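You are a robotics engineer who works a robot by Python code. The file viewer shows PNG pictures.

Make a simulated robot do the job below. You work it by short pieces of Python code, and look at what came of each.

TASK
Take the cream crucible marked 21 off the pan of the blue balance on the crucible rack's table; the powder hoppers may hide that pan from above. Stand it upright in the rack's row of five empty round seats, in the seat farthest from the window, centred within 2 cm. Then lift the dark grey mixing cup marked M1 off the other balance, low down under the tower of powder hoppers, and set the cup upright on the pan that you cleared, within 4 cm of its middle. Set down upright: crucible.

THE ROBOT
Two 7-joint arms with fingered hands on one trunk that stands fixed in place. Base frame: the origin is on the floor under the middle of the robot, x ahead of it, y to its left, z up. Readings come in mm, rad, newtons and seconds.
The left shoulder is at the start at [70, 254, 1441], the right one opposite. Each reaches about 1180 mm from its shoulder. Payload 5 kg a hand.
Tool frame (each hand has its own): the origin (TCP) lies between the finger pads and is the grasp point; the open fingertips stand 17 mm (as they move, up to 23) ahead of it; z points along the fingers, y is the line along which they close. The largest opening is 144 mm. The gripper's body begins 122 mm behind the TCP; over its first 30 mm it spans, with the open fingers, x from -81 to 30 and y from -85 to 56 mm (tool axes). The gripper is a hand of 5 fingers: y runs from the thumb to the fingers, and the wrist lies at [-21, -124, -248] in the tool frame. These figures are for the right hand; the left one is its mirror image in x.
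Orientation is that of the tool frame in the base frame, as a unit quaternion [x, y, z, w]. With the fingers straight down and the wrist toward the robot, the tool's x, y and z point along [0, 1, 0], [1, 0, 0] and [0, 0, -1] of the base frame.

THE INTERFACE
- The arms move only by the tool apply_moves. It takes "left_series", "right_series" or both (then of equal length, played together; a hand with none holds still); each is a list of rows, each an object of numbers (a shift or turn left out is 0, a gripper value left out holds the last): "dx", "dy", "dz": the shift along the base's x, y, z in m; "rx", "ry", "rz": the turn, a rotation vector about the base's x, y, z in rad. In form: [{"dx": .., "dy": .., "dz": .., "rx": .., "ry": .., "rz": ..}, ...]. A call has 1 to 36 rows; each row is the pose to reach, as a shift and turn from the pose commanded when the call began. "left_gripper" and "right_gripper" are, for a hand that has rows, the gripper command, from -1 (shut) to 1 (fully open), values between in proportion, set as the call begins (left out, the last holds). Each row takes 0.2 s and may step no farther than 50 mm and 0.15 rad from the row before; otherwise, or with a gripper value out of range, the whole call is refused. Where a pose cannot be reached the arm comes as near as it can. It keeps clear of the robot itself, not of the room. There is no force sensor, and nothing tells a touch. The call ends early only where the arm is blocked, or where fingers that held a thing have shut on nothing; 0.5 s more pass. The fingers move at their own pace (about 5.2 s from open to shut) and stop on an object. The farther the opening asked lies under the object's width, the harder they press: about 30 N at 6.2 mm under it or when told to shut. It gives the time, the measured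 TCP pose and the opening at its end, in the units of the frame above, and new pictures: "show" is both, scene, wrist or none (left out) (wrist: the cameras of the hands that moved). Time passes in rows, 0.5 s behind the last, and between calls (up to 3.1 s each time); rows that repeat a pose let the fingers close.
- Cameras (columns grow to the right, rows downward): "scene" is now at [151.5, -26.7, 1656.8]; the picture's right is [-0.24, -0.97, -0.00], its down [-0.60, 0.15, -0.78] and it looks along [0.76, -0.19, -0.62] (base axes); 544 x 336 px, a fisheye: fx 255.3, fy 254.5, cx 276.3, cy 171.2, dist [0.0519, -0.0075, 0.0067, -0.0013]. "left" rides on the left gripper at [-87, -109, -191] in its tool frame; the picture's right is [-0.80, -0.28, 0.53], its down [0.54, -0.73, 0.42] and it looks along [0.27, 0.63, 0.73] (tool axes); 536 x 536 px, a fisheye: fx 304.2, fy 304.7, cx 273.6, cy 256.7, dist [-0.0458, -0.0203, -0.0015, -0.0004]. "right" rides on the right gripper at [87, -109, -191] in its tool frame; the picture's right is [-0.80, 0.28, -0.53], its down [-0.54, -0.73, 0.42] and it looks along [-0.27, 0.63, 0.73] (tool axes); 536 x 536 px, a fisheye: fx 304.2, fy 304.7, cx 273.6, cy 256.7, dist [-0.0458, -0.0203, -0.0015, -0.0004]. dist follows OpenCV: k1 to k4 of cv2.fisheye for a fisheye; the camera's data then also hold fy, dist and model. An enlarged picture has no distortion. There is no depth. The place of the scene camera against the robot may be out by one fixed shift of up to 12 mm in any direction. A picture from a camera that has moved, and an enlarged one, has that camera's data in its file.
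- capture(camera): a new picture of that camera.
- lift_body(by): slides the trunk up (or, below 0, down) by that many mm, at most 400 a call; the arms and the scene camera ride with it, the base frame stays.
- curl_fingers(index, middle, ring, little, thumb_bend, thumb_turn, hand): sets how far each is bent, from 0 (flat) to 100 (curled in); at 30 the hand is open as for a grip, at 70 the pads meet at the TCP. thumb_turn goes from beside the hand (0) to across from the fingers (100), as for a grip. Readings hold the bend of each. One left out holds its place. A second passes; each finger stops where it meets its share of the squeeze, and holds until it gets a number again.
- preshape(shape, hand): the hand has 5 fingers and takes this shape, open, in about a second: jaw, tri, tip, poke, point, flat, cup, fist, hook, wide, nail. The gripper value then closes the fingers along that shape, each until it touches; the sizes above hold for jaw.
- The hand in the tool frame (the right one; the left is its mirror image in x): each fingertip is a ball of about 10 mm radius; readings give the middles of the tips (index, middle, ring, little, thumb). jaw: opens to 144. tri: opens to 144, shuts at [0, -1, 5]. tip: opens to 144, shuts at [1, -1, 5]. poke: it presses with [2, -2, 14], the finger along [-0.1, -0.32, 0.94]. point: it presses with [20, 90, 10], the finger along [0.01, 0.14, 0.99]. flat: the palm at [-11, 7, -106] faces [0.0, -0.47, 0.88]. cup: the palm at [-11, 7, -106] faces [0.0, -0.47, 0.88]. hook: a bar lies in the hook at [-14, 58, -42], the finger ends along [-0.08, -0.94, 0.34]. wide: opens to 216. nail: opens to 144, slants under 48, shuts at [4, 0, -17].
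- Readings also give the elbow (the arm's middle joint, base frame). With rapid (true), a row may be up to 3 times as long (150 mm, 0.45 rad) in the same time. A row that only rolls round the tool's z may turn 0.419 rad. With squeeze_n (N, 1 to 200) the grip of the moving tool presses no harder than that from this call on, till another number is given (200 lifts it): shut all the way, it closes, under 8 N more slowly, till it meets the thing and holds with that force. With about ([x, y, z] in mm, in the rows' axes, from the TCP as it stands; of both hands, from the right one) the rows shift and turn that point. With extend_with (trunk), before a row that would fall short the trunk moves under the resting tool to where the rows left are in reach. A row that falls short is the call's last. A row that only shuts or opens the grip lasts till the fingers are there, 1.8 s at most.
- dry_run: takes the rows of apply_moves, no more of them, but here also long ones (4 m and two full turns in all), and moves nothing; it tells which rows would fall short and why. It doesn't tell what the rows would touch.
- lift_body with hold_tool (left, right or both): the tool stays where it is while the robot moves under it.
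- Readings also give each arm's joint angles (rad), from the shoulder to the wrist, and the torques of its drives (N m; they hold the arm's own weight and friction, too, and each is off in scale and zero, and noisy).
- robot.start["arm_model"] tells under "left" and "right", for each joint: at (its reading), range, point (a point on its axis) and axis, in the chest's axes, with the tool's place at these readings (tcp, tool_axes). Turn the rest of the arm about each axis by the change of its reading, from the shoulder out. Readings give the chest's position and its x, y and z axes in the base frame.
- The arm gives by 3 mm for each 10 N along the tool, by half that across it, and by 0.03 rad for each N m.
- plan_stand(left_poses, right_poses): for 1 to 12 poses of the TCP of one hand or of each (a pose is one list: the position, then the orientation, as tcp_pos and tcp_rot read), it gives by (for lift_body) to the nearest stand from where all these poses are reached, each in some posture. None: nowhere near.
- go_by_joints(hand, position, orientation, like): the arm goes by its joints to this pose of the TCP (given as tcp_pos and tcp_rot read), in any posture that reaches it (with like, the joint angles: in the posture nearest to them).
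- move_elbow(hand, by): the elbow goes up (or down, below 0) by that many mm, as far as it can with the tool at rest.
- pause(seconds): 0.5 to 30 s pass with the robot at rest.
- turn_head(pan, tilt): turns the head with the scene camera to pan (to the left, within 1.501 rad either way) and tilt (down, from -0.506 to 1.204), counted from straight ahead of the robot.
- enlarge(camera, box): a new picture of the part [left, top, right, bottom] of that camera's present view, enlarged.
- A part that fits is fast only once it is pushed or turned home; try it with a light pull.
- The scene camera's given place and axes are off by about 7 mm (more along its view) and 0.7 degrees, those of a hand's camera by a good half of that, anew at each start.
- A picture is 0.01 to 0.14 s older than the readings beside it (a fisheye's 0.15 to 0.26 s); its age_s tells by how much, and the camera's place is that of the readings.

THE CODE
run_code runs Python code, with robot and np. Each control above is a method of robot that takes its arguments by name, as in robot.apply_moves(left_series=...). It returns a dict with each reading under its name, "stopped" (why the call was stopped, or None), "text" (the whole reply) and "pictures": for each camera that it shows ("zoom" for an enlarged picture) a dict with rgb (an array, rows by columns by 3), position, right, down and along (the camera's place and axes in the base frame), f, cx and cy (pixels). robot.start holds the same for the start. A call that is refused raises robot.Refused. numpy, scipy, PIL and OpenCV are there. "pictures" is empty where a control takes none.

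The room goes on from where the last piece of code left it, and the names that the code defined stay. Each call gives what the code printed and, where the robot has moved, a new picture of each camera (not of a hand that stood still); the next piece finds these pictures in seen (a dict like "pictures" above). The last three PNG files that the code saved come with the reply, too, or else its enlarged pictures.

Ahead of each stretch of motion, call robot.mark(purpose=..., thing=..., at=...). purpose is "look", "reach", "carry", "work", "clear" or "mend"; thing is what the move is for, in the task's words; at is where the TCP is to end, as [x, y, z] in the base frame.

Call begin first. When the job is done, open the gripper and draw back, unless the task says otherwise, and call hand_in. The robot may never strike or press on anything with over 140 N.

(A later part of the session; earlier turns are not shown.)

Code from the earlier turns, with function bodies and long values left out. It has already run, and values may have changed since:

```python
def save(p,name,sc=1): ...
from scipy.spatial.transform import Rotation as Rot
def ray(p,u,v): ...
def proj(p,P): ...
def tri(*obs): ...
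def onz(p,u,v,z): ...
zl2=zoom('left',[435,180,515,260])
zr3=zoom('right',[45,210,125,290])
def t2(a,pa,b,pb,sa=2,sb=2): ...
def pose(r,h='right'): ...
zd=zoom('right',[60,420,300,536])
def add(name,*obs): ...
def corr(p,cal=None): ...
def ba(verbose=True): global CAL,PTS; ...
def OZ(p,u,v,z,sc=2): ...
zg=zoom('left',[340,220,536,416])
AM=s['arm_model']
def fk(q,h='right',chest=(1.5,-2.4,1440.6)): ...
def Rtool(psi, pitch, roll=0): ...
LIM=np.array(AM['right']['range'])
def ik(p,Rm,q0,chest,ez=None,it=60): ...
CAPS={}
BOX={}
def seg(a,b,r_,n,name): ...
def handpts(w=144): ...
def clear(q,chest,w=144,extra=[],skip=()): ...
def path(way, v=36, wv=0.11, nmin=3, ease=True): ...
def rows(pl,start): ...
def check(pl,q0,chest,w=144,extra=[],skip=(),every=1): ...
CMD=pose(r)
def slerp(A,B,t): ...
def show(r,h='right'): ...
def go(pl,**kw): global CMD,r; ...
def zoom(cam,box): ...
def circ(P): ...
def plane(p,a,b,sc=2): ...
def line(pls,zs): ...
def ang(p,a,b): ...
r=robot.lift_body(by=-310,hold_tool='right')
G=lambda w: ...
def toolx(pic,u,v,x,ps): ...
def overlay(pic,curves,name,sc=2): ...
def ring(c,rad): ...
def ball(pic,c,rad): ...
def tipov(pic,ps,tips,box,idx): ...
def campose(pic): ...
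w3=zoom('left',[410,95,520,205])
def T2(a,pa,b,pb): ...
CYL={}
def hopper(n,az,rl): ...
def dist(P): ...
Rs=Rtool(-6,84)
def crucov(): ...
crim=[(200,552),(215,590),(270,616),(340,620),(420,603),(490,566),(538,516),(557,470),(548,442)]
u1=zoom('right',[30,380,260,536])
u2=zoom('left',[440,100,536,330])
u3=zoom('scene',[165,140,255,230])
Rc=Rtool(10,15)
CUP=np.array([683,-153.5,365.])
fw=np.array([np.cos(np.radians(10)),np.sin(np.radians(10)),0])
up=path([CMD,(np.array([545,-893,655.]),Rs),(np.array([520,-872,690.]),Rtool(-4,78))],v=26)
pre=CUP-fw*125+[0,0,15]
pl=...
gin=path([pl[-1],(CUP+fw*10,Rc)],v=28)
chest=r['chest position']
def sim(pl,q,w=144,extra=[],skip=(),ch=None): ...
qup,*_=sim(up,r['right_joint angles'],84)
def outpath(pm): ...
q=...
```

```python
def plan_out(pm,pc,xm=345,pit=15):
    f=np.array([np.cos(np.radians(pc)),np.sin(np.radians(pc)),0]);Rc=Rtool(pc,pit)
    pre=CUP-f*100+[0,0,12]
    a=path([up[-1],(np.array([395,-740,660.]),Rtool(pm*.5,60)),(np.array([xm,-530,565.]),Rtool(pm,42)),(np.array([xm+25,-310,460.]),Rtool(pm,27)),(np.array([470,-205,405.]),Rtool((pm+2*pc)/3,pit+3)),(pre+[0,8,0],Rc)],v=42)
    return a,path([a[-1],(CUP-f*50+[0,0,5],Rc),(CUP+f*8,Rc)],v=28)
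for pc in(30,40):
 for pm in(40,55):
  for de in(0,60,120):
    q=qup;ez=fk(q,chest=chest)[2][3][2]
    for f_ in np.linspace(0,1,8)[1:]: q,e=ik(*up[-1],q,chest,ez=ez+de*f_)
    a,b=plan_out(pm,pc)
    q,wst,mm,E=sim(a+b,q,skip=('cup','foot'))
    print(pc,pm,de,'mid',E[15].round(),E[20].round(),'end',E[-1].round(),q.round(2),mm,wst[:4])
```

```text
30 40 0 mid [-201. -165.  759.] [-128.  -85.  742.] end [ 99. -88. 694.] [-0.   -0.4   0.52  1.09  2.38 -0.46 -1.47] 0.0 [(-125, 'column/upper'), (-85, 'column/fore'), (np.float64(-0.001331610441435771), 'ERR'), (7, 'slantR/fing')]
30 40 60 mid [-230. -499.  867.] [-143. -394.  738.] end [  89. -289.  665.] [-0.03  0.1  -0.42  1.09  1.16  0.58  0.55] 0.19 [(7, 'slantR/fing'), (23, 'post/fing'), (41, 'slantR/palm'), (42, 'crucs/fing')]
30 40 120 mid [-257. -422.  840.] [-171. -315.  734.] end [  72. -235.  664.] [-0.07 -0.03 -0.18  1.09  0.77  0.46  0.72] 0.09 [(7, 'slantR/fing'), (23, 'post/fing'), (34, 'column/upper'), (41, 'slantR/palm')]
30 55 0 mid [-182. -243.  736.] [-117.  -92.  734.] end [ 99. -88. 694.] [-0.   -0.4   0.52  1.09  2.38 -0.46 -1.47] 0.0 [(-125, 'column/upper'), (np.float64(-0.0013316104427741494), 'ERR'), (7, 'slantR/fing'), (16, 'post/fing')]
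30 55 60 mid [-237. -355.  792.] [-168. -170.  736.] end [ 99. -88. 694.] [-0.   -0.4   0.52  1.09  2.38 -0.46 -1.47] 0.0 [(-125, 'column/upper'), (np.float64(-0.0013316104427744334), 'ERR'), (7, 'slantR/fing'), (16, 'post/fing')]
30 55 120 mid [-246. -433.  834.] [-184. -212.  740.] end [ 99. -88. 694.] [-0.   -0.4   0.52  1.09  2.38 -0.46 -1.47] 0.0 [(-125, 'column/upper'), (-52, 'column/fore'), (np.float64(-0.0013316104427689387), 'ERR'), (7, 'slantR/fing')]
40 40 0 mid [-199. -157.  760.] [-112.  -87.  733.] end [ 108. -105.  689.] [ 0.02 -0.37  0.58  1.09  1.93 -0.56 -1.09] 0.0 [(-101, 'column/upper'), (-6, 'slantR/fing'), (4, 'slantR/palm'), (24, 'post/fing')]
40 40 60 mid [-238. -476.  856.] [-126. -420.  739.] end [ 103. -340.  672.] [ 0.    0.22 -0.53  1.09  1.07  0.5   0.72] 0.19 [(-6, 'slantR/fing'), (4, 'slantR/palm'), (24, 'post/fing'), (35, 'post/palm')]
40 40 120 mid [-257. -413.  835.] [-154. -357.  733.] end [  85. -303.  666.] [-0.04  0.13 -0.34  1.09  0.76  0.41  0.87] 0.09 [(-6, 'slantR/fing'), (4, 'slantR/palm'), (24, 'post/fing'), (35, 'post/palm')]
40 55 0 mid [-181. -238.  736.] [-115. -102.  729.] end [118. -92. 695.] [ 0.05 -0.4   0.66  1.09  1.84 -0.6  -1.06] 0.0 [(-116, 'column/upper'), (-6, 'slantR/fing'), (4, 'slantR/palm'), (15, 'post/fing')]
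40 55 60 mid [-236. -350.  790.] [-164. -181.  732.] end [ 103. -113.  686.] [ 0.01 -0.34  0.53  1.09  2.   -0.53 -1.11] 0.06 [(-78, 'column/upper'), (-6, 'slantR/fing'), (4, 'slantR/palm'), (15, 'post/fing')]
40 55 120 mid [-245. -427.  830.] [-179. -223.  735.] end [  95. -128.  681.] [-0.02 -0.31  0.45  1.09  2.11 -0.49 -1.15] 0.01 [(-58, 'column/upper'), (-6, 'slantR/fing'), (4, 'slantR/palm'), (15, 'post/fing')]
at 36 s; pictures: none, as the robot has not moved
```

```python
import time
_m=AM['right'];_AX=np.array(_m['axis']);_AX/=np.linalg.norm(_AX,axis=1)[:,None];_PT=np.array(_m['point']);_AT=np.array(_m['at'])
_K=np.array([[[0,-a[2],a[1]],[a[2],0,-a[0]],[-a[1],a[0],0]] for a in _AX]);_K2=_K@_K;_TCP=np.array(_m['tcp']);_TA=Rot.from_matrix(np.array(_m['tool_axes']).T).as_matrix();I3=np.eye(3)
def fk(q,h='right',chest=(1.5,-2.4,1440.6)):
    d=np.asarray(q)-_AT;Ri=I3+np.sin(d)[:,None,None]*_K+(1-np.cos(d))[:,None,None]*_K2
    Rc=I3;t=np.array(chest,float);P=np.empty((7,3));A=np.empty((7,3))
    for i in range(7):
        P[i]=Rc@_PT[i]+t;A[i]=Rc@_AX[i];Rc=Rc@Ri[i];t=P[i]-Rc@_PT[i]
    return Rc@_TCP+t,Rc@_TA,P,A
def step(p,Rm,q,ch,n=4):
    for k in range(n):
        t,Rc,P,A=fk(q,chest=ch);E=Rm@Rc.T
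        e=np.array([*((p-t)/300),(E[2,1]-E[1,2])/2,(E[0,2]-E[2,0])/2,(E[1,0]-E[0,1])/2]);D=t-P
        J=np.vstack([(A[:,[1,2,0]]*D[:,[2,0,1]]-A[:,[2,0,1]]*D[:,[1,2,0]]).T/300,A.T])
        q=q+J.T@np.linalg.solve(J@J.T+1e-4*np.eye(6),e*(.5 if k==0 else 1))
    return q
def fast(pl,q,ch,HP):
    HX=np.array([a[0] for a in HP]);HR=np.array([a[1] for a in HP]);Q=[];X=[];EL=[]
    tt=np.linspace(0,1,5)[:,None]
    for p_,R_ in pl:
        q=step(p_,R_,q,ch);Q.append(q);t,Rc,P,A=fk(q,chest=ch);EL.append(P[3])
        X.append(np.vstack([t+HX@Rc.T,P[1]+(P[3]-P[1])*tt,P[4]+(P[5]-P[4])*tt]))
    return np.array(Q),np.vstack(X),np.tile(np.r_[HR,[72]*5,[55]*5],len(pl)),np.array(EL)
def cost(pl,q0,ch,HP,skip=(),want=40):
    Q,X,RR,EL=fast(pl,q0,ch,HP);c=0
    for n,d in dist(X).items():
        if n in skip: continue
        c+=max(0,(want+(35 if n=='column' else 0))-(d-RR).min())**2/100
    mg=np.minimum(Q-LIM[:,0],LIM[:,1]-Q).min(0);c+=(np.maximum(0,.2-mg)**2).sum()*400
    dq=np.diff(np.vstack([q0,Q]),axis=0);c+=(dq**2).sum()*6+len(pl)*.05
    return c
HP=handpts(144)
pc=22;fw=np.array([np.cos(np.radians(pc)),np.sin(np.radians(pc)),0]);Rc=Rtool(pc,15);pre=CUP-fw*105+[0,8,12]
def mk(x):
    W=x.reshape(-1,6)
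    return path([up[-1]]+[(w[:3],Rtool(*w[3:])) for w in W]+[(pre,Rc)],v=42)
x0=np.array([[395,-740,660,20,60,0],[345,-530,565,40,42,0],[370,-310,460,40,27,0],[470,-205,405,28,18,0]],float).ravel()
sg=np.tile([18,18,25,7,7,9],4).astype(float)
def elb(q,p_,de,ch):
    ez=fk(q,chest=ch)[2][3][2]
    for f_ in np.linspace(0,1,6)[1:]: q,e=ik(*p_,q,ch,ez=ez+de*f_)
    return q
starts=[elb(qup,up[-1],d_,chest) for d_ in(-6,15)]
def cma(f,x0,sg,T,lam=16,seed=0):
    rng=np.random.default_rng(seed);m=x0.copy();best=(f(m),m.copy());t0=time.time();n=0
    while time.time()-t0<T:
        sc=1-.75*(time.time()-t0)/T
        Xs=m+sg*sc*rng.standard_normal((lam,len(m)));F=np.array([f(x) for x in Xs]);o=np.argsort(F)[:4];n+=lam
        m=np.average(Xs[o],axis=0,weights=[4,3,2,1])
        if F[o[0]]<best[0]:best=(F[o[0]],Xs[o[0]].copy())
    fm=f(m);print('evals',n,'best',best[0],'mean',fm)
    return m if fm<best[0]*1.1 else best[1]
f_out=lambda x:(lambda pl:np.mean([cost(pl,q_,chest,HP,skip=('cup','foot')) for q_ in starts]))(mk(x))+(((x-x0)/sg)**2).sum()*.004
xo=cma(f_out,x0,sg,45)
print(xo.reshape(-1,6).round())
plo=mk(xo);q=check(plo,qup,chest,144,every=2)
print(robot.dry_run(right_series=rows(up+plo,CMD))['text'])
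```

```text
evals 1104 best 11.074579749530717 mean 11.31821970254557
[[ 441. -754.  699.   19.   72.  -18.]
 [ 313. -445.  447.   21.   58.  -40.]
 [ 339. -268.  483.   52.   46.  -23.]
 [ 438. -219.  546.   35.   -2.   26.]]
0 [ 517. -869.  691.] elb [ 101. -541.  762.] [ 0.01  0.61  0.64  1.69  0.05 -1.55  1.08]  [(41, 'crucs', 'fing'), (97, 'rack', 'fing'), (150, 'hop4', 'upper')]
2 [ 501. -849.  695.] elb [  60. -536.  758.] [-0.1   0.6   0.7   1.79  0.17 -1.47  0.95]  [(46, 'crucs', 'fing'), (102, 'rack', 'fing'), (150, 'hop4', 'upper')]
4 [ 480. -819.  698.] elb [  10. -527.  755.] [-0.22  0.57  0.78  1.89  0.34 -1.38  0.78]  [(51, 'crucs', 'fing'), (106, 'rack', 'fing'), (148, 'post', 'thumb')]
6 [ 454. -776.  699.] elb [ -46. -507.  754.] [-0.36  0.51  0.85  1.99  0.53 -1.27  0.61]  [(58, 'crucs', 'fing'), (110, 'rack', 'fing'), (123, 'post', 'thumb')]
8 [ 416. -711.  678.] elb [-113. -453.  749.] [-0.5   0.38  0.89  2.12  0.65 -1.13  0.46]  [(94, 'crucs', 'fing'), (106, 'post', 'thumb'), (112, 'rack', 'fing')]
10 [ 385. -658.  623.] elb [-163. -386.  747.] [-0.6   0.23  0.84  2.15  0.69 -0.93  0.32]  [(113, 'post', 'fing'), (123, 'rack', 'fing'), (125, 'bracket', 'fing')]
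12 [ 358. -608.  563.] elb [-202. -331.  758.] [-0.68  0.11  0.76  2.12  0.74 -0.71  0.16]  [(68, 'post', 'fing'), (107, 'bracket', 'fing'), (132, 'column', 'upper')]
14 [ 335. -554.  505.] elb [-235. -304.  779.] [-0.77  0.06  0.63  2.05  0.85 -0.47 -0.01]  [(50, 'post', 'fing'), (123, 'bracket', 'fing'), (130, 'column', 'upper')]
16 [ 317. -489.  457.] elb [-266. -326.  812.] [-0.88  0.12  0.42  1.98  1.01 -0.19 -0.17]  [(65, 'post', 'fing'), (150, 'hop4', 'upper'), (152, 'mot4', 'upper')]
18 [ 315. -408.  450.] elb [-275. -387.  843.] [-0.95  0.27  0.19  1.97  1.1   0.04 -0.21]  [(64, 'post', 'fing'), (150, 'hop4', 'upper'), (152, 'mot4', 'upper')]
20 [ 325. -327.  465.] elb [-261. -432.  851.] [-0.95  0.38  0.05  2.02  1.12  0.07 -0.17]  [(56, 'post', 'fing'), (147, 'base', 'thumb'), (149, 'bracket', 'fing')]
22 [ 341. -266.  485.] elb [-212. -510.  858.] [-0.89  0.59 -0.13  2.03  1.18  0.15 -0.03]  [(51, 'post', 'fing'), (136, 'bracket', 'fing'), (144, 'base', 'thumb')]
24 [ 354. -252.  499.] elb [-169. -556.  864.] [-0.82  0.72 -0.26  2.    1.21  0.3   0.19]  [(46, 'post', 'fing'), (127, 'bracket', 'fing'), (150, 'hop4', 'upper')]
26 [ 364. -245.  510.] elb [-158. -560.  858.] [-0.79  0.73 -0.32  1.99  1.23  0.39  0.36]  [(46, 'post', 'fing'), (123, 'bracket', 'fing'), (150, 'hop4', 'upper')]
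28 [ 373. -241.  519.] elb [-158. -550.  848.] [-0.77  0.71 -0.35  1.97  1.26  0.45  0.5 ]  [(48, 'post', 'fing'), (124, 'bracket', 'fing'), (150, 'hop4', 'upper')]
30 [ 382. -237.  528.] elb [-162. -535.  836.] [-0.75  0.67 -0.38  1.96  1.29  0.5   0.62]  [(48, 'post', 'fing'), (127, 'bracket', 'fing'), (150, 'hop4', 'upper')]
32 [ 394. -233.  535.] elb [-166. -514.  820.] [-0.73  0.61 -0.39  1.96  1.34  0.53  0.73]  [(47, 'post', 'fing'), (133, 'bracket', 'fing'), (145, 'column', 'fore')]
34 [ 412. -228.  543.] elb [-169. -486.  801.] [-0.7   0.54 -0.4   1.95  1.4   0.55  0.81]  [(47, 'post', 'fing'), (124, 'column', 'fore'), (139, 'bracket', 'fing')]
36 [ 467. -210.  526.] elb [-146. -430.  755.] [-0.6   0.41 -0.38  1.88  1.5   0.52  0.68]  [(59, 'post', 'fing'), (104, 'flange', 'fing'), (116, 'column', 'fore')]
38 [ 519. -199.  464.] elb [-100. -372.  711.] [-0.46  0.28 -0.4   1.68  1.46  0.58  0.52]  [(64, 'post', 'fing'), (68, 'flange', 'fing'), (70, 'slantR', 'fing')]
40 [ 565. -189.  404.] elb [ -42. -328.  682.] [-0.31  0.19 -0.42  1.44  1.36  0.68  0.44]  [(32, 'slantR', 'fing'), (62, 'post', 'fing'), (67, 'flange', 'fing')]
42 [ 586. -185.  377.] elb [  -8. -309.  673.] [-0.24  0.15 -0.43  1.31  1.3   0.74  0.42]  [(23, 'slantR', 'fing'), (53, 'cup', 'fing'), (61, 'foot', 'fing')]
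Traceback (most recent call last):
  File "code47", line 58, in <module>
    print(robot.dry_run(right_series=rows(up+plo,CMD))['text'])
          ~~~~~~~~~~~~~^^^^^^^^^^^^^^^^^^^^^^^^^^^^^^^
Refused: the rows must be a list of 1 to 36 entries
at 36 s; pictures: none, as the robot has not moved
```

```python
def mk2(pm,rl,p2,z2=545):
    return path([up[-1],(np.array([405,-735,660.]),Rtool(pm*.45,(78+p2)/2,rl*.55)),(np.array([345,-520,z2]),Rtool(pm,p2,rl)),(np.array([365,-300,445.]),Rtool(pm,(p2+30)/3,rl*.6)),(np.array([470,-200,402.]),Rtool((pm+2*pc)/3,16,rl*.15)),(pre,Rc)],v=42)
res=[]
starts=[elb(qup,up[-1],d_,chest) for d_ in(-8,0,15)]
for pm in(15,22,30,38):
  for rl in(0,-12,-24,-36):
    for p2 in(15,28,40):
        pl=mk2(pm,rl,p2);cs=[cost(pl,q_,chest,HP,skip=('cup','foot')) for q_ in starts]
        Q,X,RR,EL=fast(pl,qup,chest,HP)
        res.append((max(cs),pm,rl,p2,len(pl),EL[-1].round(),Q[-1].round(2)))
for a in sorted(res,key=lambda a:a[0])[:14]:print(a)
```

```text
(np.float64(37.009243012585536), 22, -24, 40, 26, array([ -25., -264.,  673.]), array([-0.28,  0.04, -0.27,  1.31,  1.1 ,  0.62,  0.49]))
(np.float64(52.92822528858292), 22, -12, 40, 25, array([ -30., -243.,  674.]), array([-0.29, -0.01, -0.2 ,  1.31,  0.99,  0.57,  0.54]))
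(np.float64(57.1461480237433), 15, -36, 28, 27, array([ -30., -245.,  674.]), array([-0.29, -0.01, -0.21,  1.31,  1.  ,  0.58,  0.54]))
(np.float64(58.49456775208419), 15, -36, 15, 29, array([ -30., -243.,  674.]), array([-0.29, -0.01, -0.2 ,  1.31,  0.98,  0.57,  0.54]))
(np.float64(60.513587484340235), 15, -36, 40, 27, array([ -31., -237.,  674.]), array([-0.29, -0.02, -0.18,  1.31,  0.95,  0.56,  0.56]))
(np.float64(65.89510441482084), 15, -24, 15, 28, array([ -31., -240.,  674.]), array([-0.29, -0.02, -0.19,  1.31,  0.97,  0.57,  0.55]))
(np.float64(69.87842857932975), 15, -24, 28, 26, array([ -32., -233.,  675.]), array([-0.29, -0.03, -0.16,  1.31,  0.93,  0.55,  0.57]))
(np.float64(71.59032475014912), 15, -12, 15, 27, array([ -30., -245.,  674.]), array([-0.29, -0.01, -0.2 ,  1.31,  0.99,  0.58,  0.54]))
(np.float64(73.5467965982523), 22, 0, 40, 25, array([ -33., -228.,  675.]), array([-0.3 , -0.05, -0.15,  1.31,  0.9 ,  0.54,  0.59]))
(np.float64(85.63354771426029), 15, -24, 40, 26, array([ -34., -216.,  676.]), array([-0.3 , -0.07, -0.11,  1.31,  0.83,  0.52,  0.63]))
(np.float64(85.77637270237182), 15, -12, 28, 26, array([ -33., -223.,  676.]), array([-0.3 , -0.06, -0.13,  1.31,  0.87,  0.53,  0.6 ]))
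(np.float64(100.8876418446828), 15, 0, 28, 25, array([ -34., -214.,  676.]), array([-0.3 , -0.08, -0.1 ,  1.31,  0.82,  0.52,  0.63]))
(np.float64(115.15575332065751), 15, -12, 40, 25, array([ -35., -199.,  678.]), array([-0.3 , -0.12, -0.05,  1.31,  0.71,  0.49,  0.69]))
(np.float64(143.89853677216328), 15, 0, 40, 25, array([ -35., -185.,  680.]), array([-0.3 , -0.15, -0.01,  1.31,  0.61,  0.47,  0.75]))
at 36 s; pictures: none, as the robot has not moved
```

```python
res=[]
for pm in(20,24,28):
  for rl in(-18,-26,-34):
    for p2 in(40,48,56):
        pl=mk2(pm,rl,p2);cs=[cost(pl,q_,chest,HP,skip=('cup','foot')) for q_ in starts]
        Q,X,RR,EL=fast(pl,qup,chest,HP)
        res.append((round(max(cs),1),pm,rl,p2,len(pl),EL[-1].round(),Q[-1].round(2)))
res.sort(key=lambda a:a[0])
for a in res[:8]:print(a)
plo=mk2(*res[0][1:4]);q=check(plo,qup,chest,144,every=2)
print(robot.dry_run(right_series=rows(up+plo,CMD))['text'])
gin=path([plo[-1],(CUP-fw*50+[0,2,4],Rc),(CUP+fw*8,Rc)],v=28);qg=check(gin,q,chest,144,every=2)
```

```text
(np.float64(25.8), 28, -26, 56, 26, array([ -24., -271.,  673.]), array([-0.27,  0.06, -0.29,  1.31,  1.13,  0.64,  0.48]))
(np.float64(29.7), 24, -34, 56, 27, array([ -25., -264.,  673.]), array([-0.28,  0.04, -0.27,  1.31,  1.1 ,  0.62,  0.49]))
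(np.float64(32.0), 24, -26, 48, 26, array([ -26., -264.,  673.]), array([-0.28,  0.04, -0.27,  1.31,  1.09,  0.62,  0.49]))
(np.float64(41.3), 20, -34, 48, 26, array([ -28., -254.,  673.]), array([-0.28,  0.02, -0.24,  1.31,  1.04,  0.6 ,  0.51]))
(np.float64(41.3), 28, -18, 56, 25, array([ -29., -251.,  674.]), array([-0.29,  0.01, -0.23,  1.31,  1.03,  0.59,  0.52]))
(np.float64(43.1), 20, -34, 40, 27, array([ -25., -267.,  673.]), array([-0.28,  0.05, -0.28,  1.31,  1.11,  0.63,  0.49]))
(np.float64(45.2), 20, -26, 40, 26, array([ -28., -253.,  673.]), array([-0.28,  0.01, -0.23,  1.31,  1.04,  0.6 ,  0.52]))
(np.float64(47.0), 24, -18, 48, 25, array([ -30., -246.,  674.]), array([-0.29, -0.  , -0.21,  1.31,  1.  ,  0.58,  0.53]))
0 [ 512. -865.  690.] elb [  95. -537.  759.] [-0.01  0.6   0.65  1.71  0.05 -1.55  1.09]  [(42, 'crucs', 'fing'), (96, 'rack', 'fing'), (150, 'hop4', 'upper')]
2 [ 472. -829.  685.] elb [  24. -509.  741.] [-0.18  0.52  0.76  1.89  0.18 -1.44  0.97]  [(46, 'crucs', 'fing'), (95, 'rack', 'fing'), (150, 'hop4', 'upper')]
4 [ 428. -775.  672.] elb [ -59. -464.  733.] [-0.37  0.41  0.85  2.04  0.35 -1.26  0.82]  [(56, 'crucs', 'fing'), (94, 'rack', 'fing'), (114, 'post', 'thumb')]
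6 [ 393. -709.  650.] elb [-137. -414.  742.] [-0.54  0.29  0.88  2.13  0.54 -1.05  0.65]  [(104, 'crucs', 'fing'), (104, 'rack', 'fing'), (107, 'post', 'thumb')]
8 [ 367. -640.  614.] elb [-201. -377.  770.] [-0.7   0.21  0.81  2.16  0.73 -0.8   0.44]  [(104, 'post', 'fing'), (124, 'bracket', 'fing'), (145, 'rack', 'fing')]
10 [ 350. -571.  573.] elb [-245. -358.  800.] [-0.82  0.17  0.69  2.14  0.89 -0.57  0.23]  [(45, 'post', 'fing'), (92, 'bracket', 'fing'), (150, 'hop4', 'upper')]
12 [ 345. -498.  534.] elb [-265. -336.  813.] [-0.88  0.14  0.53  2.1   1.   -0.36  0.08]  [(39, 'post', 'fing'), (99, 'bracket', 'fing'), (150, 'hop4', 'upper')]
14 [ 349. -424.  500.] elb [-273. -368.  833.] [-0.93  0.23  0.27  2.03  1.2  -0.   -0.03]  [(39, 'post', 'fing'), (124, 'bracket', 'fing'), (150, 'hop4', 'upper')]
16 [ 357. -349.  466.] elb [-239. -432.  827.] [-0.87  0.39 -0.07  1.89  1.18  0.43  0.16]  [(37, 'post', 'fing'), (150, 'hop4', 'upper'), (152, 'mot4', 'upper')]
18 [ 375. -275.  435.] elb [-203. -402.  780.] [-0.74  0.34 -0.26  1.73  1.08  0.63  0.35]  [(40, 'post', 'fing'), (112, 'column', 'fore'), (119, 'base', 'fore')]
20 [ 431. -219.  413.] elb [-152. -350.  730.] [-0.58  0.23 -0.34  1.58  1.08  0.71  0.45]  [(46, 'post', 'fing'), (68, 'column', 'fore'), (74, 'base', 'wrist')]
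22 [ 505. -192.  393.] elb [ -91. -305.  694.] [-0.42  0.13 -0.34  1.45  1.12  0.69  0.47]  [(52, 'post', 'fing'), (54, 'base', 'fore'), (55, 'slantR', 'fing')]
24 [ 572. -185.  379.] elb [ -33. -281.  675.] [-0.29  0.08 -0.32  1.33  1.16  0.66  0.47]  [(26, 'slantR', 'fing'), (52, 'column', 'fore'), (60, 'cup', 'fing')]
25 [ 586. -185.  377.] elb [ -21. -278.  673.] [-0.27  0.07 -0.32  1.31  1.16  0.66  0.47]  [(23, 'slantR', 'fing'), (53, 'column', 'fore'), (53, 'cup', 'fing')]
right hand would fall short: row 27 (row 27: the arm would meet the robot's body; short by 17.0 mm and 0.035 rad; another posture of the arm reaches the last pose; with extend_with the robot looks for a place from which the rows are in reach)
right fingertips at the last pose, as now bent (base frame): [[614.0, -229.0, 389.0], [608.0, -231.0, 365.0], [503.0, -206.0, 365.0], [490.0, -211.0, 352.0], [571.0, -133.0, 377.0]]
0 [ 594. -183.  375.] elb [ -13. -275.  671.] [-0.25  0.07 -0.32  1.29  1.16  0.65  0.47]  [(25, 'slantR', 'fing'), (47, 'cup', 'fing'), (53, 'column', 'fore')]
2 [ 638. -170.  369.] elb [  31. -261.  665.] [-0.15  0.04 -0.32  1.19  1.16  0.65  0.47]  [(22, 'cup', 'fing'), (43, 'foot', 'fing'), (43, 'slantR', 'fing')]
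4 [ 682. -154.  365.] elb [  76. -246.  663.] [-0.06  0.01 -0.33  1.08  1.16  0.66  0.48]  [(11, 'cup', 'thumb'), (27, 'foot', 'fing'), (45, 'flange', 'palm')]
5 [ 690. -151.  365.] elb [  86. -243.  664.] [-0.04 -0.   -0.33  1.06  1.15  0.66  0.48]  [(6, 'cup', 'palm'), (25, 'foot', 'fing'), (43, 'flange', 'palm')]
at 36 s; pictures: scene
```

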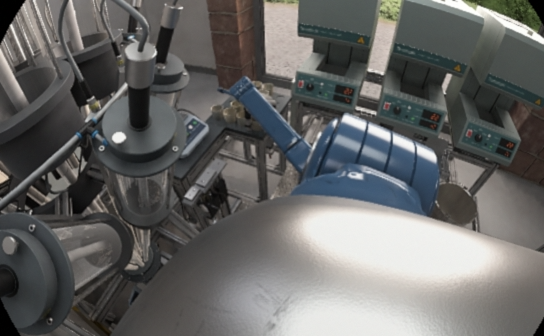

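```python
def mk3(pm,rl,p2,p3,z3,z4,p4):
    return path([up[-1],(np.array([405,-735,660.]),Rtool(pm*.45,(78+p2)/2,rl*.55)),(np.array([345,-520,550.]),Rtool(pm,p2,rl)),(np.array([368,-300,z3]),Rtool(p3,(p2+30)/3,rl*.6)),(np.array([480,-205,z4]),Rtool(p4,18,rl*.15)),(pre,Rc)],v=42)
for a in[(28,-26,56,28,470,430,24),(28,-26,56,34,470,430,30),(30,-28,58,38,460,425,32),(32,-28,60,40,480,440,33),(30,-32,58,42,450,415,35),(34,-24,60,38,450,420,32)]:
    pl=mk3(*a);q,wst,mm,E=sim(pl,qup,skip=('cup','foot'))
    Q,X,RR,EL=fast(pl,qup,chest,HP)
    print(a,len(pl),EL[20].round(),EL[-1].round(),Q[-1].round(2),mm,wst[:4])
    print('   ',robot.dry_run(right_series=rows(up+pl,CMD))['text'].split('\n')[0][:150])
```

```text
(28, -26, 56, 28, 470, 430, 24) 26 [-174. -324.  737.] [ -24. -270.  673.] [-0.27  0.05 -0.29  1.31  1.12  0.64  0.48] 0.21 [(23, 'slantR/fing'), (32, 'post/fing'), (42, 'crucs/fing'), (50, 'column/fore')]
    every row is in reach
(28, -26, 56, 34, 470, 430, 30) 26 [-160. -381.  743.] [ -22. -277.  673.] [-0.27  0.07 -0.31  1.31  1.16  0.65  0.47] 0.2 [(23, 'slantR/fing'), (29, 'post/fing'), (42, 'crucs/fing'), (59, 'column/fore')]
    every row is in reach
(30, -28, 58, 38, 460, 425, 32) 26 [-143. -421.  749.] [ -17. -289.  673.] [-0.26  0.1  -0.36  1.31  1.21  0.68  0.45] 0.19 [(23, 'slantR/fing'), (25, 'post/fing'), (42, 'crucs/fing'), (62, 'frame/palm')]
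    every row is in reach
(32, -28, 60, 40, 480, 440, 33) 27 [-161. -456.  777.] [ -17. -290.  673.] [-0.26  0.1  -0.36  1.31  1.22  0.69  0.45] 0.17 [(23, 'post/fing'), (23, 'slantR/fing'), (42, 'crucs/fing'), (62, 'frame/palm')]
    every row is in reach
(30, -32, 58, 42, 450, 415, 35) 27 [-145. -118.  738.] [ 47. -14. 730.] [-0.12 -0.59  0.74  1.31  2.17 -0.57 -1.34] 0.0 [(-128, 'column/upper'), (-55, 'column/fore'), (np.float64(-0.006156157436893845), 'ERR'), (18, 'post/fing')]
    every row is in reach
(34, -24, 60, 38, 450, 420, 32) 26 [-122. -451.  752.] [  -4. -317.  673.] [-0.23  0.17 -0.46  1.31  1.34  0.76  0.41] 0.2 [(23, 'slantR/fing'), (25, 'post/fing'), (42, 'crucs/fing'), (62, 'frame/palm')]
    every row is in reach
at 36 s; pictures: scene
```

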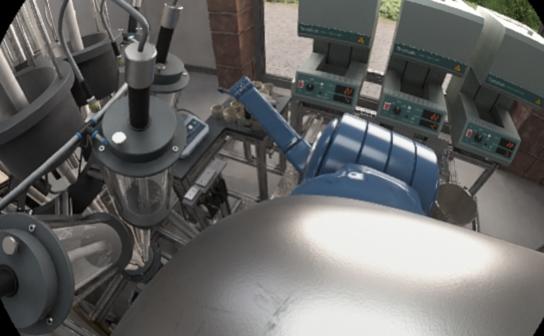

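```python
pre=np.array([578,-180,379.])
plo=path([up[-1],(np.array([402,-735,660.]),Rtool(13,67,-14)),(np.array([338,-520,550.]),Rtool(29,56,-25)),(np.array([364,-300,470.]),Rtool(33,29,-15)),(np.array([480,-203,430.]),Rtool(29,18,-4)),(pre,Rc)],v=42)
print(sim(plo,qup,skip=('cup','foot'))[:3])
d=robot.dry_run(right_series=rows(up+plo,CMD))['text'];print(d)
if d.startswith('every row'):
    robot.mark(purpose="clear",thing="cream crucible marked 21",at=list(up[-1][0]))
    go(up)
    robot.mark(purpose="reach",thing="dark grey mixing cup marked M1",at=[690,-151,365])
    r=robot.preshape(shape='jaw',hand='right');show(r)
    d=robot.dry_run(right_series=rows(plo,CMD))['text'];print(d)
    if d.startswith('every row'): go(plo,right_gripper=1)
```

```text
(array([-0.276,  0.091, -0.354,  1.322,  1.201,  0.684,  0.444]), [(30, 'slantR/fing'), (33, 'post/fing'), (42, 'crucs/fing'), (56, 'column/fore'), (64, 'frame/palm')], np.float64(0.18))
every row is in reach
right fingertips at the last pose, as now bent (base frame): [[606.0, -224.0, 391.0], [601.0, -226.0, 367.0], [496.0, -201.0, 367.0], [482.0, -206.0, 354.0], [564.0, -128.0, 379.0]]
t 38.2 stopped None tcp [ 520.2 -869.3  691.3] err [0.2 2.7 1.3] [-0.001  0.003 -0.001] w 84.8 bend [47.0, 46.0, 95.0, 96.0, 46.0, 99.0]
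 elbow [109.8, -542.6, 761.2] q [0.03, 0.618, 0.627, 1.689, 0.019, -1.581, 1.107] chest [1.7, -2.3, 1130.1] 
 tips [[12.2, 51.8, 5.8], [-12.3, 51.7, 5.7], [-34.4, -10.3, -77.8], [-52.3, -11.7, -88.2], [-0.9, -53.3, 4.9]] 
 tau [19.59, 31.67, 7.66, 16.05, -1.81, 1.65, 0.07]
t 39.1 stopped None tcp [ 520.2 -869.1  691.4] err [0.2 2.9 1.4] [-0.003  0.003 -0.001] w 137.5 bend [32.0, 30.0, 32.0, 38.0, 33.0, 97.0]
 elbow [108.7, -542.1, 762.2] q [0.03, 0.616, 0.627, 1.689, 0.019, -1.58, 1.107] chest [1.8, -2.4, 1130.1] 
 tips [[8.2, 77.5, 5.8], [-16.1, 82.0, 6.5], [-39.2, 78.5, 0.6], [-62.5, 71.1, -21.8], [-0.3, -81.6, 3.3]] 
 tau [18.3, 31.49, 7.48, 17.1, -1.91, 1.51, 0.03]
every row is in reach
right fingertips at the last pose, as now bent (base frame): [[615.0, -248.0, 387.0], [611.0, -254.0, 364.0], [599.0, -255.0, 343.0], [570.0, -265.0, 327.0], [551.0, -101.0, 380.0]]
t 45.7 stopped None tcp [ 577.6 -179.8  381.2] err [-0.4  0.2  2.2] [-0.     0.007 -0.005] w 143.1 bend [31.0, 30.0, 30.0, 30.0, 32.0, 97.0]
 elbow [-21.0, -308.2, 674.8] q [-0.264, 0.143, -0.426, 1.347, 1.316, 0.735, 0.386] chest [1.6, 0.7, 1130.5] 
 tips [[9.1, 79.3, 4.4], [-16.1, 82.0, 6.5], [-38.6, 82.6, -0.2], [-61.4, 80.3, -26.9], [-0.4, -83.7, 2.7]] 
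 tau [7.83, 0.06, 0.51, 17.02, -2.27, 1.69, -0.22]
at 46 s; pictures: scene, right
```

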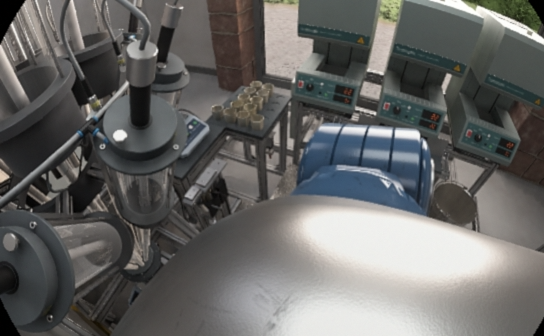

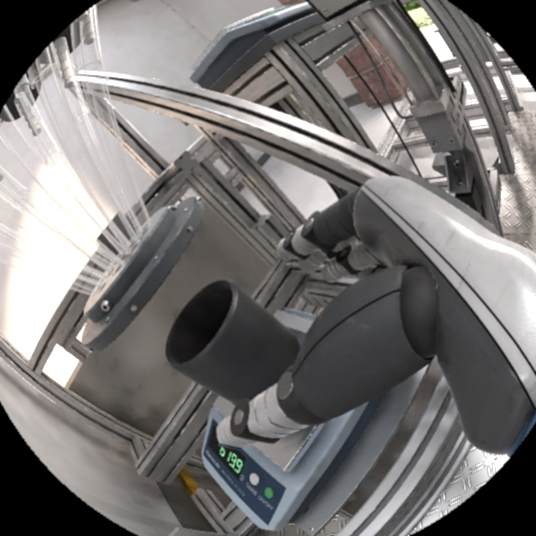

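```python
t1=zoom('right',[150,265,310,425]);t2_=zoom('left',[410,75,536,225]);t3=zoom('scene',[225,82,285,142])
p,Rm=pose(r)
cv=[(ring([683,-153.5,387],56.3),'green'),(ring([683,-153.5,290],56.8),'green'),(ring([684,-152,478],89),'blue')]
overlay(t1,cv,'a.png');overlay(t2_,cv+[(ball(t2_,p+Rm@t,10),'red') for t in r['right_fingertips']],'b.png')
overlay(t3,[(ring([542.5,-894.5,631],31),'red')],'c.png')
```

```text
at 46 s; pictures: a.png, b.png, c.png
```

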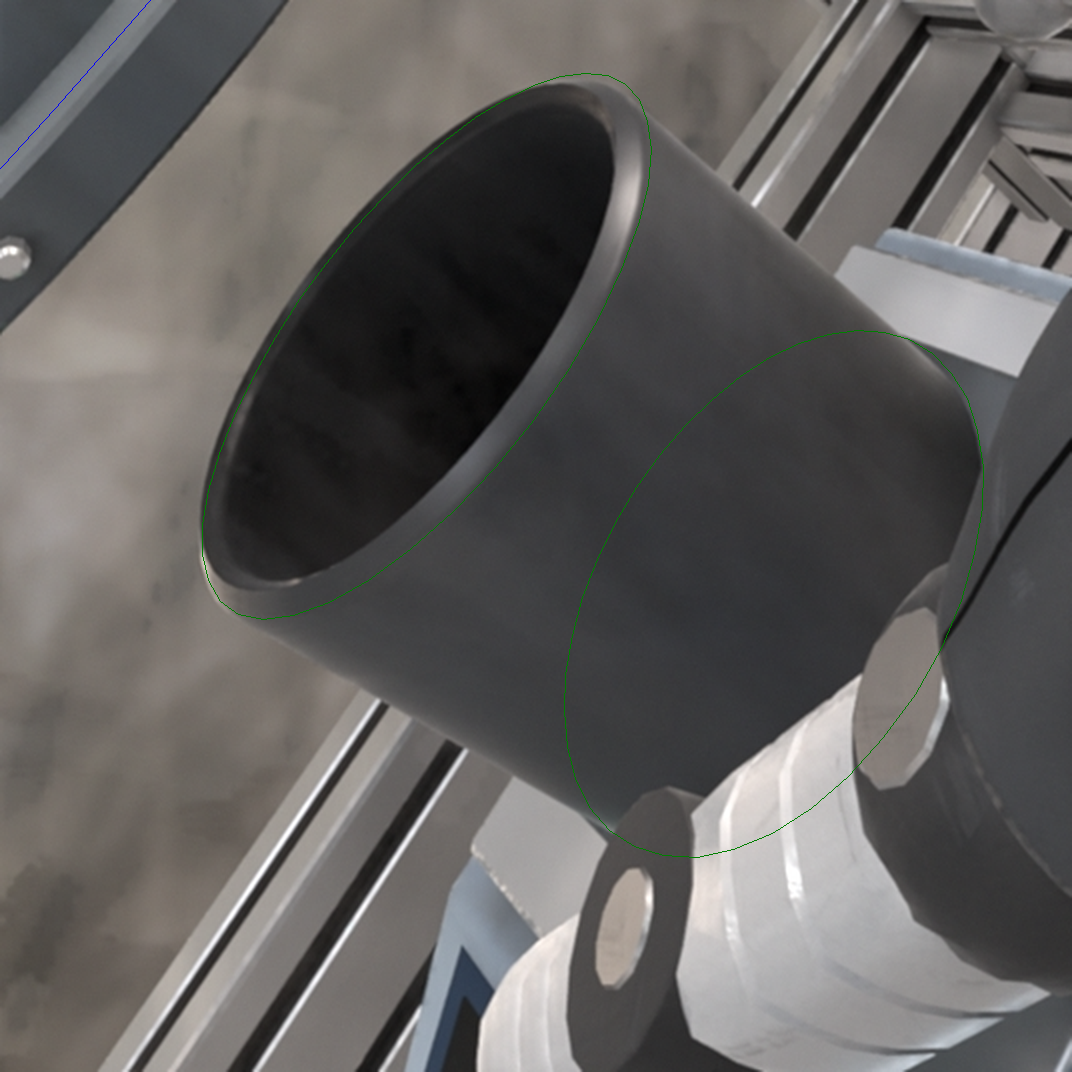

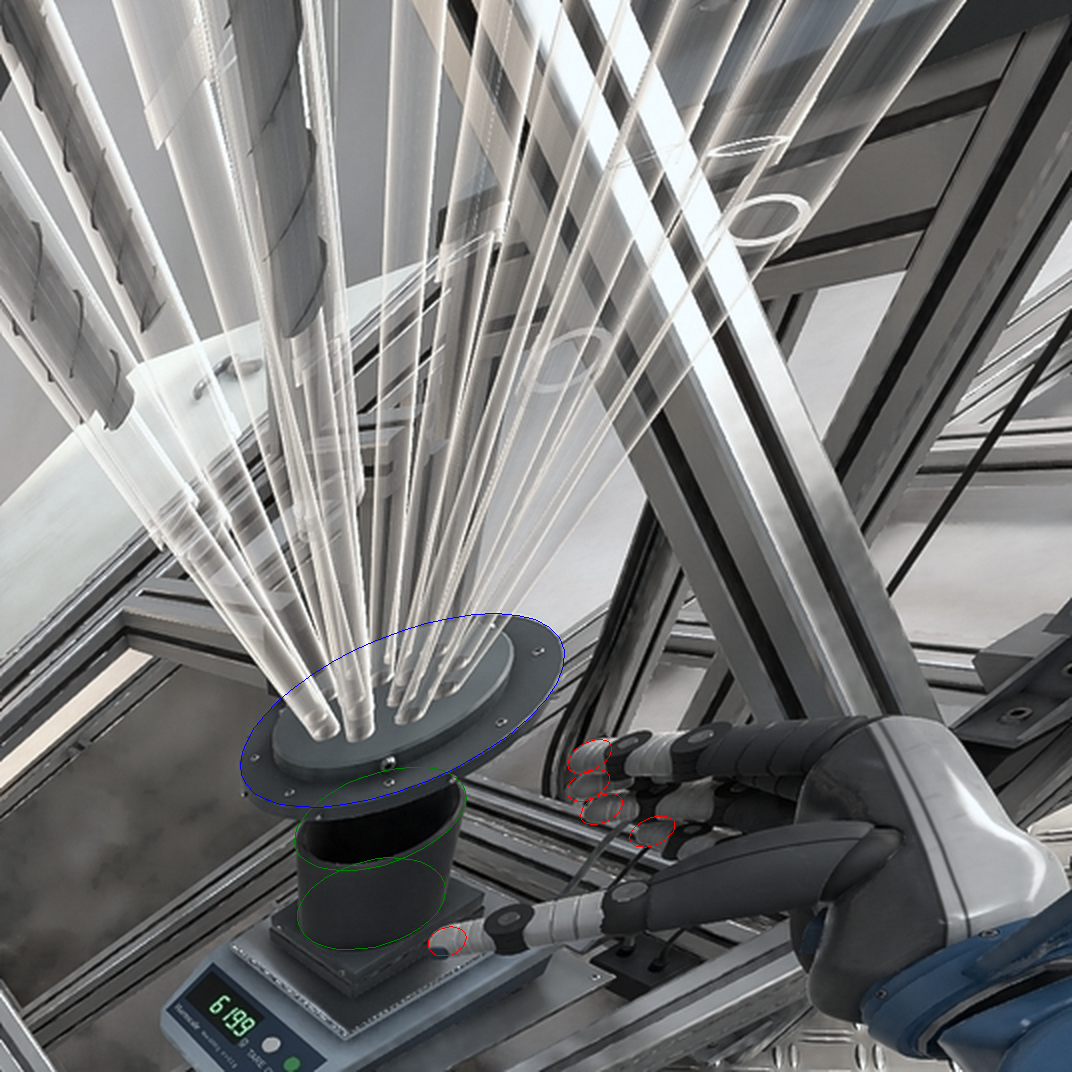

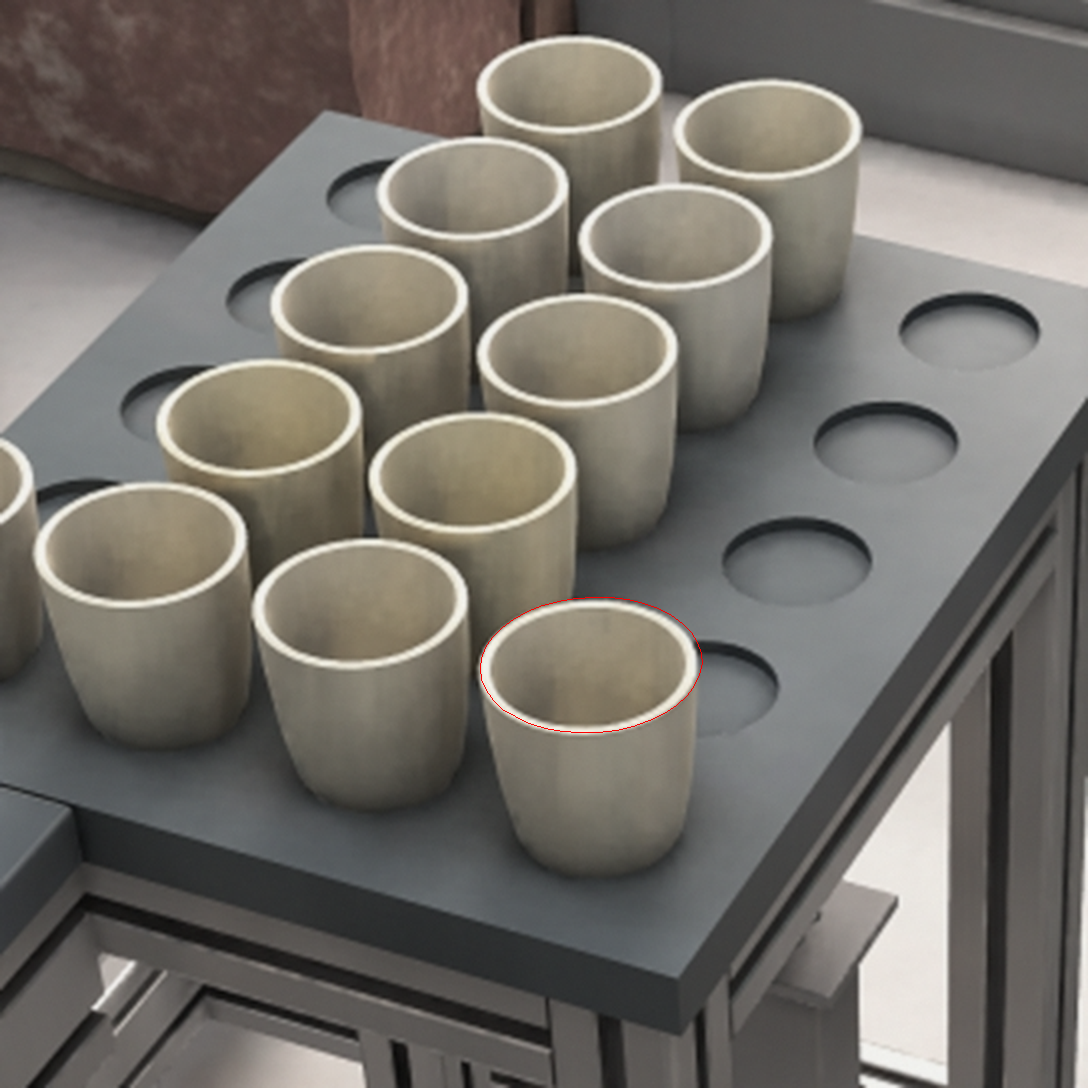

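```python
chest=r['chest position']
pgc=CUP+fw*8+[0,0,-2.5]
gin=path([CMD,(CUP-fw*50+[0,1,1],Rc),(pgc,Rc)],v=26);qg=check(gin,r['right_joint angles'],chest,144,every=1)
cupx=[(Rc.T@(CUP+[0,0,z]-pgc),56,'CUP') for z in(-30,-60)]+[(Rc.T@(CUP+[a*50,b*50,-100]-pgc),15,'CUP') for a in(-1,0,1) for b in(-1,0,1)]+[(Rc.T@(CUP+[47*np.cos(t),47*np.sin(t),14]-pgc),10,'CUP') for t in np.arange(8)*np.pi/4]
PAN=np.array([921,-677.5,661.]);print([PTS[k].round(1) for k in('pan2NL','pan2NR','pan2FR','pan2FL')])
HPc=handpts(113)+cupx
def mkb(p4,p3,pm,p5,pe,z3=480,zm=630,y5=-700):
    f=np.array([np.cos(np.radians(pe)),np.sin(np.radians(pe)),0]);e=PAN+f*8+[0,0,113]
    a=path([(pgc+[0,0,20],Rc),(np.array([570,-186,392.]),Rtool(24,15)),(np.array([470,-213,425.]),Rtool(p4,15)),(np.array([368,-310,z3]),Rtool(p3,15)),(np.array([348,-510,zm]),Rtool(pm,15)),(np.array([410,y5,780.]),Rtool(p5,15)),(np.array([600,-715,835.]),Rtool((p5+pe)/2,15)),(e+[-70,-5,48],Rtool(pe,15)),(e+[0,0,30],Rtool(pe,15))],v=42)
    return a
res=[];t0=time.time()
for p4,p3 in((28,28),(30,35),(34,42)):
  for pm in(5,18,30,42):
    for p5 in(0,22,40):
        pl=mkb(p4,p3,pm,p5,22);c=cost(pl,qg,chest,HPc,skip=('cup','foot','bal1','bal2'),want=35)
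        Q,X,RR,EL=fast(pl,qg,chest,HPc)
        res.append((round(c,1),p4,p3,pm,p5,len(pl),EL[14].round(),EL[20].round(),EL[-1].round(),Q[-1].round(2),np.abs(np.diff(Q,axis=0)).max().round(2)))
res.sort(key=lambda a:a[0])
for a in res[:10]:print(a)
```

```text
0 [ 586. -180.  377.] elb [  -9. -305.  672.] [-0.24  0.15 -0.44  1.31  1.3   0.74  0.42]  [(29, 'slantR', 'fing'), (48, 'cup', 'fing'), (58, 'foot', 'fing')]
1 [ 601. -178.  373.] elb [   7. -301.  669.] [-0.21  0.14 -0.44  1.27  1.3   0.74  0.42]  [(29, 'slantR', 'fing'), (40, 'cup', 'fing'), (52, 'foot', 'fing')]
2 [ 624. -174.  368.] elb [  29. -294.  666.] [-0.16  0.12 -0.44  1.22  1.3   0.73  0.43]  [(28, 'cup', 'fing'), (36, 'slantR', 'fing'), (45, 'foot', 'fing')]
3 [ 647. -169.  365.] elb [  52. -286.  664.] [-0.11  0.11 -0.44  1.16  1.3   0.73  0.44]  [(19, 'cup', 'thumb'), (40, 'foot', 'fing'), (48, 'slantR', 'fing')]
4 [ 669. -161.  363.] elb [  74. -277.  663.] [-0.06  0.09 -0.44  1.11  1.3   0.72  0.44]  [(12, 'cup', 'thumb'), (32, 'foot', 'fing'), (48, 'bal1', 'fing')]
5 [ 683. -154.  363.] elb [  89. -270.  663.] [-0.03  0.07 -0.45  1.07  1.3   0.72  0.45]  [(10, 'cup', 'thumb'), (26, 'foot', 'fing'), (47, 'bal1', 'fing')]
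6 [ 690. -151.  362.] elb [  96. -266.  663.] [-0.01  0.06 -0.45  1.05  1.3   0.73  0.45]  [(6, 'cup', 'palm'), (23, 'foot', 'fing'), (45, 'flange', 'palm')]
[array([ 831.3, -587.8,  661.7]), array([ 830.7, -766.8,  661.8]), array([1011.3, -767.7,  659.5]), array([1006. , -586.3,  665.2])]
(np.float64(103.0), 28, 28, 5, 0, 37, array([-251., -486.,  881.]), array([-249., -564.,  986.]), array([ 335., -638., 1140.]), array([-1.43,  2.13,  0.6 ,  1.28,  2.56,  0.64,  1.  ]), np.float64(0.15))
(np.float64(108.8), 30, 35, 5, 0, 37, array([-242., -504.,  888.]), array([-243., -573.,  994.]), array([ 331., -640., 1136.]), array([-1.45,  2.12,  0.63,  1.28,  2.56,  0.63,  0.98]), np.float64(0.14))
(np.float64(118.1), 34, 42, 5, 0, 37, array([-224., -532.,  895.]), array([-236., -583., 1000.]), array([ 327., -644., 1131.]), array([-1.47,  2.1 ,  0.67,  1.28,  2.56,  0.62,  0.95]), np.float64(0.12))
(np.float64(122.9), 28, 28, 18, 0, 37, array([-222., -554.,  922.]), array([-231., -595., 1023.]), array([ 324., -645., 1128.]), array([-1.48,  2.09,  0.7 ,  1.28,  2.55,  0.61,  0.93]), np.float64(0.14))
(np.float64(130.0), 30, 35, 18, 0, 37, array([-207., -574.,  932.]), array([-223., -604., 1031.]), array([ 321., -647., 1124.]), array([-1.5 ,  2.08,  0.73,  1.28,  2.55,  0.6 ,  0.92]), np.float64(0.13))
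(np.float64(142.1), 34, 42, 18, 0, 37, array([-189., -595.,  943.]), array([-210., -618., 1044.]), array([ 316., -650., 1119.]), array([-1.52,  2.07,  0.78,  1.28,  2.55,  0.59,  0.89]), np.float64(0.12))
(np.float64(143.7), 28, 28, 30, 0, 37, array([-189., -599.,  951.]), array([-212., -620., 1058.]), array([ 316., -650., 1118.]), array([-1.53,  2.07,  0.79,  1.28,  2.55,  0.59,  0.88]), np.float64(0.19))
(np.float64(153.0), 30, 35, 30, 0, 37, array([-169., -618.,  962.]), array([-201., -630., 1067.]), array([ 312., -652., 1114.]), array([-1.55,  2.06,  0.82,  1.28,  2.55,  0.58,  0.86]), np.float64(0.18))
(np.float64(163.8), 28, 28, 42, 0, 38, array([-135., -649.,  990.]), array([-185., -643., 1088.]), array([ 309., -654., 1110.]), array([-1.57,  2.05,  0.86,  1.28,  2.55,  0.58,  0.84]), np.float64(0.18))
(np.float64(168.6), 34, 42, 30, 0, 37, array([-143., -639.,  975.]), array([-182., -644., 1080.]), array([ 308., -655., 1108.]), array([-1.58,  2.05,  0.88,  1.28,  2.55,  0.57,  0.83]), np.float64(0.16))
at 46 s; pictures: none, as the robot has not moved
```

```python
def mkb(p3,pm,p5,pe,zm,z5,x5=410):
    f=np.array([np.cos(np.radians(pe)),np.sin(np.radians(pe)),0]);e=PAN+f*8+[0,0,113]
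    return path([(pgc+[0,0,20],Rc),(np.array([570,-186,392.]),Rtool(24,15)),(np.array([470,-213,425.]),Rtool(26,15)),(np.array([368,-320,460.]),Rtool(p3,15)),(np.array([348,-520,zm]),Rtool(pm,15)),(np.array([x5,-700,z5]),Rtool(p5,15)),(np.array([600,-715,825.]),Rtool((p5+pe)/2,15)),(e+[-70,-5,48],Rtool(pe,15)),(e+[0,0,30],Rtool(pe,15))],v=42)
res=[]
for p3 in(8,20):
  for pm in(-30,-15,0):
    for p5 in(-30,-12,5):
      for zm,z5 in((520,680),(600,760)):
        pl=mkb(p3,pm,p5,22,zm,z5);c=cost(pl,qg,chest,HPc,skip=('cup','foot','bal1','bal2'),want=35)
        Q,X,RR,EL=fast(pl,qg,chest,HPc)
        res.append((round(c,1),p3,pm,p5,zm,len(pl),EL[14].round(),EL[20].round(),EL[-1].round(),Q[-1].round(2),np.abs(np.diff(Q,axis=0)).max().round(2),Q[:,0].min().round(2)))
res.sort(key=lambda a:a[0])
for a in res[:10]:print(*a)
```

```text
46.0 20 0 -12 520 37 [-231. -446.  828.] [-218. -516.  871.] [ 227. -639.  919.] [ 0.53  1.02 -0.6   1.28  2.95  0.33 -0.37] 0.28 -0.94
48.6 20 0 -12 600 37 [-250. -451.  852.] [-246. -521.  912.] [ 227. -640.  921.] [ 0.53  1.02 -0.61  1.28  2.94  0.33 -0.35] 0.29 -1.05
49.7 8 0 -12 520 37 [-234. -432.  823.] [-220. -510.  867.] [ 227. -638.  918.] [ 0.52  1.01 -0.6   1.28  2.96  0.33 -0.38] 0.27 -0.93
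50.2 20 -15 -12 520 38 [-228. -366.  787.] [-228. -462.  835.] [ 227. -637.  915.] [ 0.52  1.01 -0.58  1.28  2.97  0.33 -0.4 ] 0.25 -0.92
52.0 8 0 -12 600 37 [-255. -425.  841.] [-249. -514.  909.] [ 227. -639.  919.] [ 0.53  1.02 -0.61  1.28  2.95  0.33 -0.37] 0.28 -1.05
52.2 20 -15 -12 600 37 [-248. -367.  806.] [-251. -471.  868.] [ 226. -636.  914.] [ 0.51  1.01 -0.57  1.28  2.98  0.33 -0.41] 0.24 -0.99
53.0 8 -15 -12 520 37 [-227. -344.  780.] [-223. -482.  846.] [ 226. -636.  914.] [ 0.51  1.   -0.57  1.28  2.98  0.33 -0.41] 0.24 -0.91
54.1 20 -30 -12 520 40 [-223. -339.  775.] [-210. -343.  765.] [ 226. -635.  912.] [ 0.51  1.   -0.56  1.28  2.98  0.32 -0.43] 0.23 -0.9
55.3 8 -15 -12 600 37 [-248. -338.  797.] [-250. -470.  866.] [ 226. -635.  912.] [ 0.51  1.   -0.56  1.28  2.98  0.33 -0.43] 0.23 -0.98
55.5 20 -30 5 600 40 [-237. -345.  788.] [-238. -342.  789.] [ 229. -644.  930.] [ 0.56  1.04 -0.67  1.28  2.9   0.33 -0.28] 0.42 -1.15
at 46 s; pictures: none, as the robot has not moved
```

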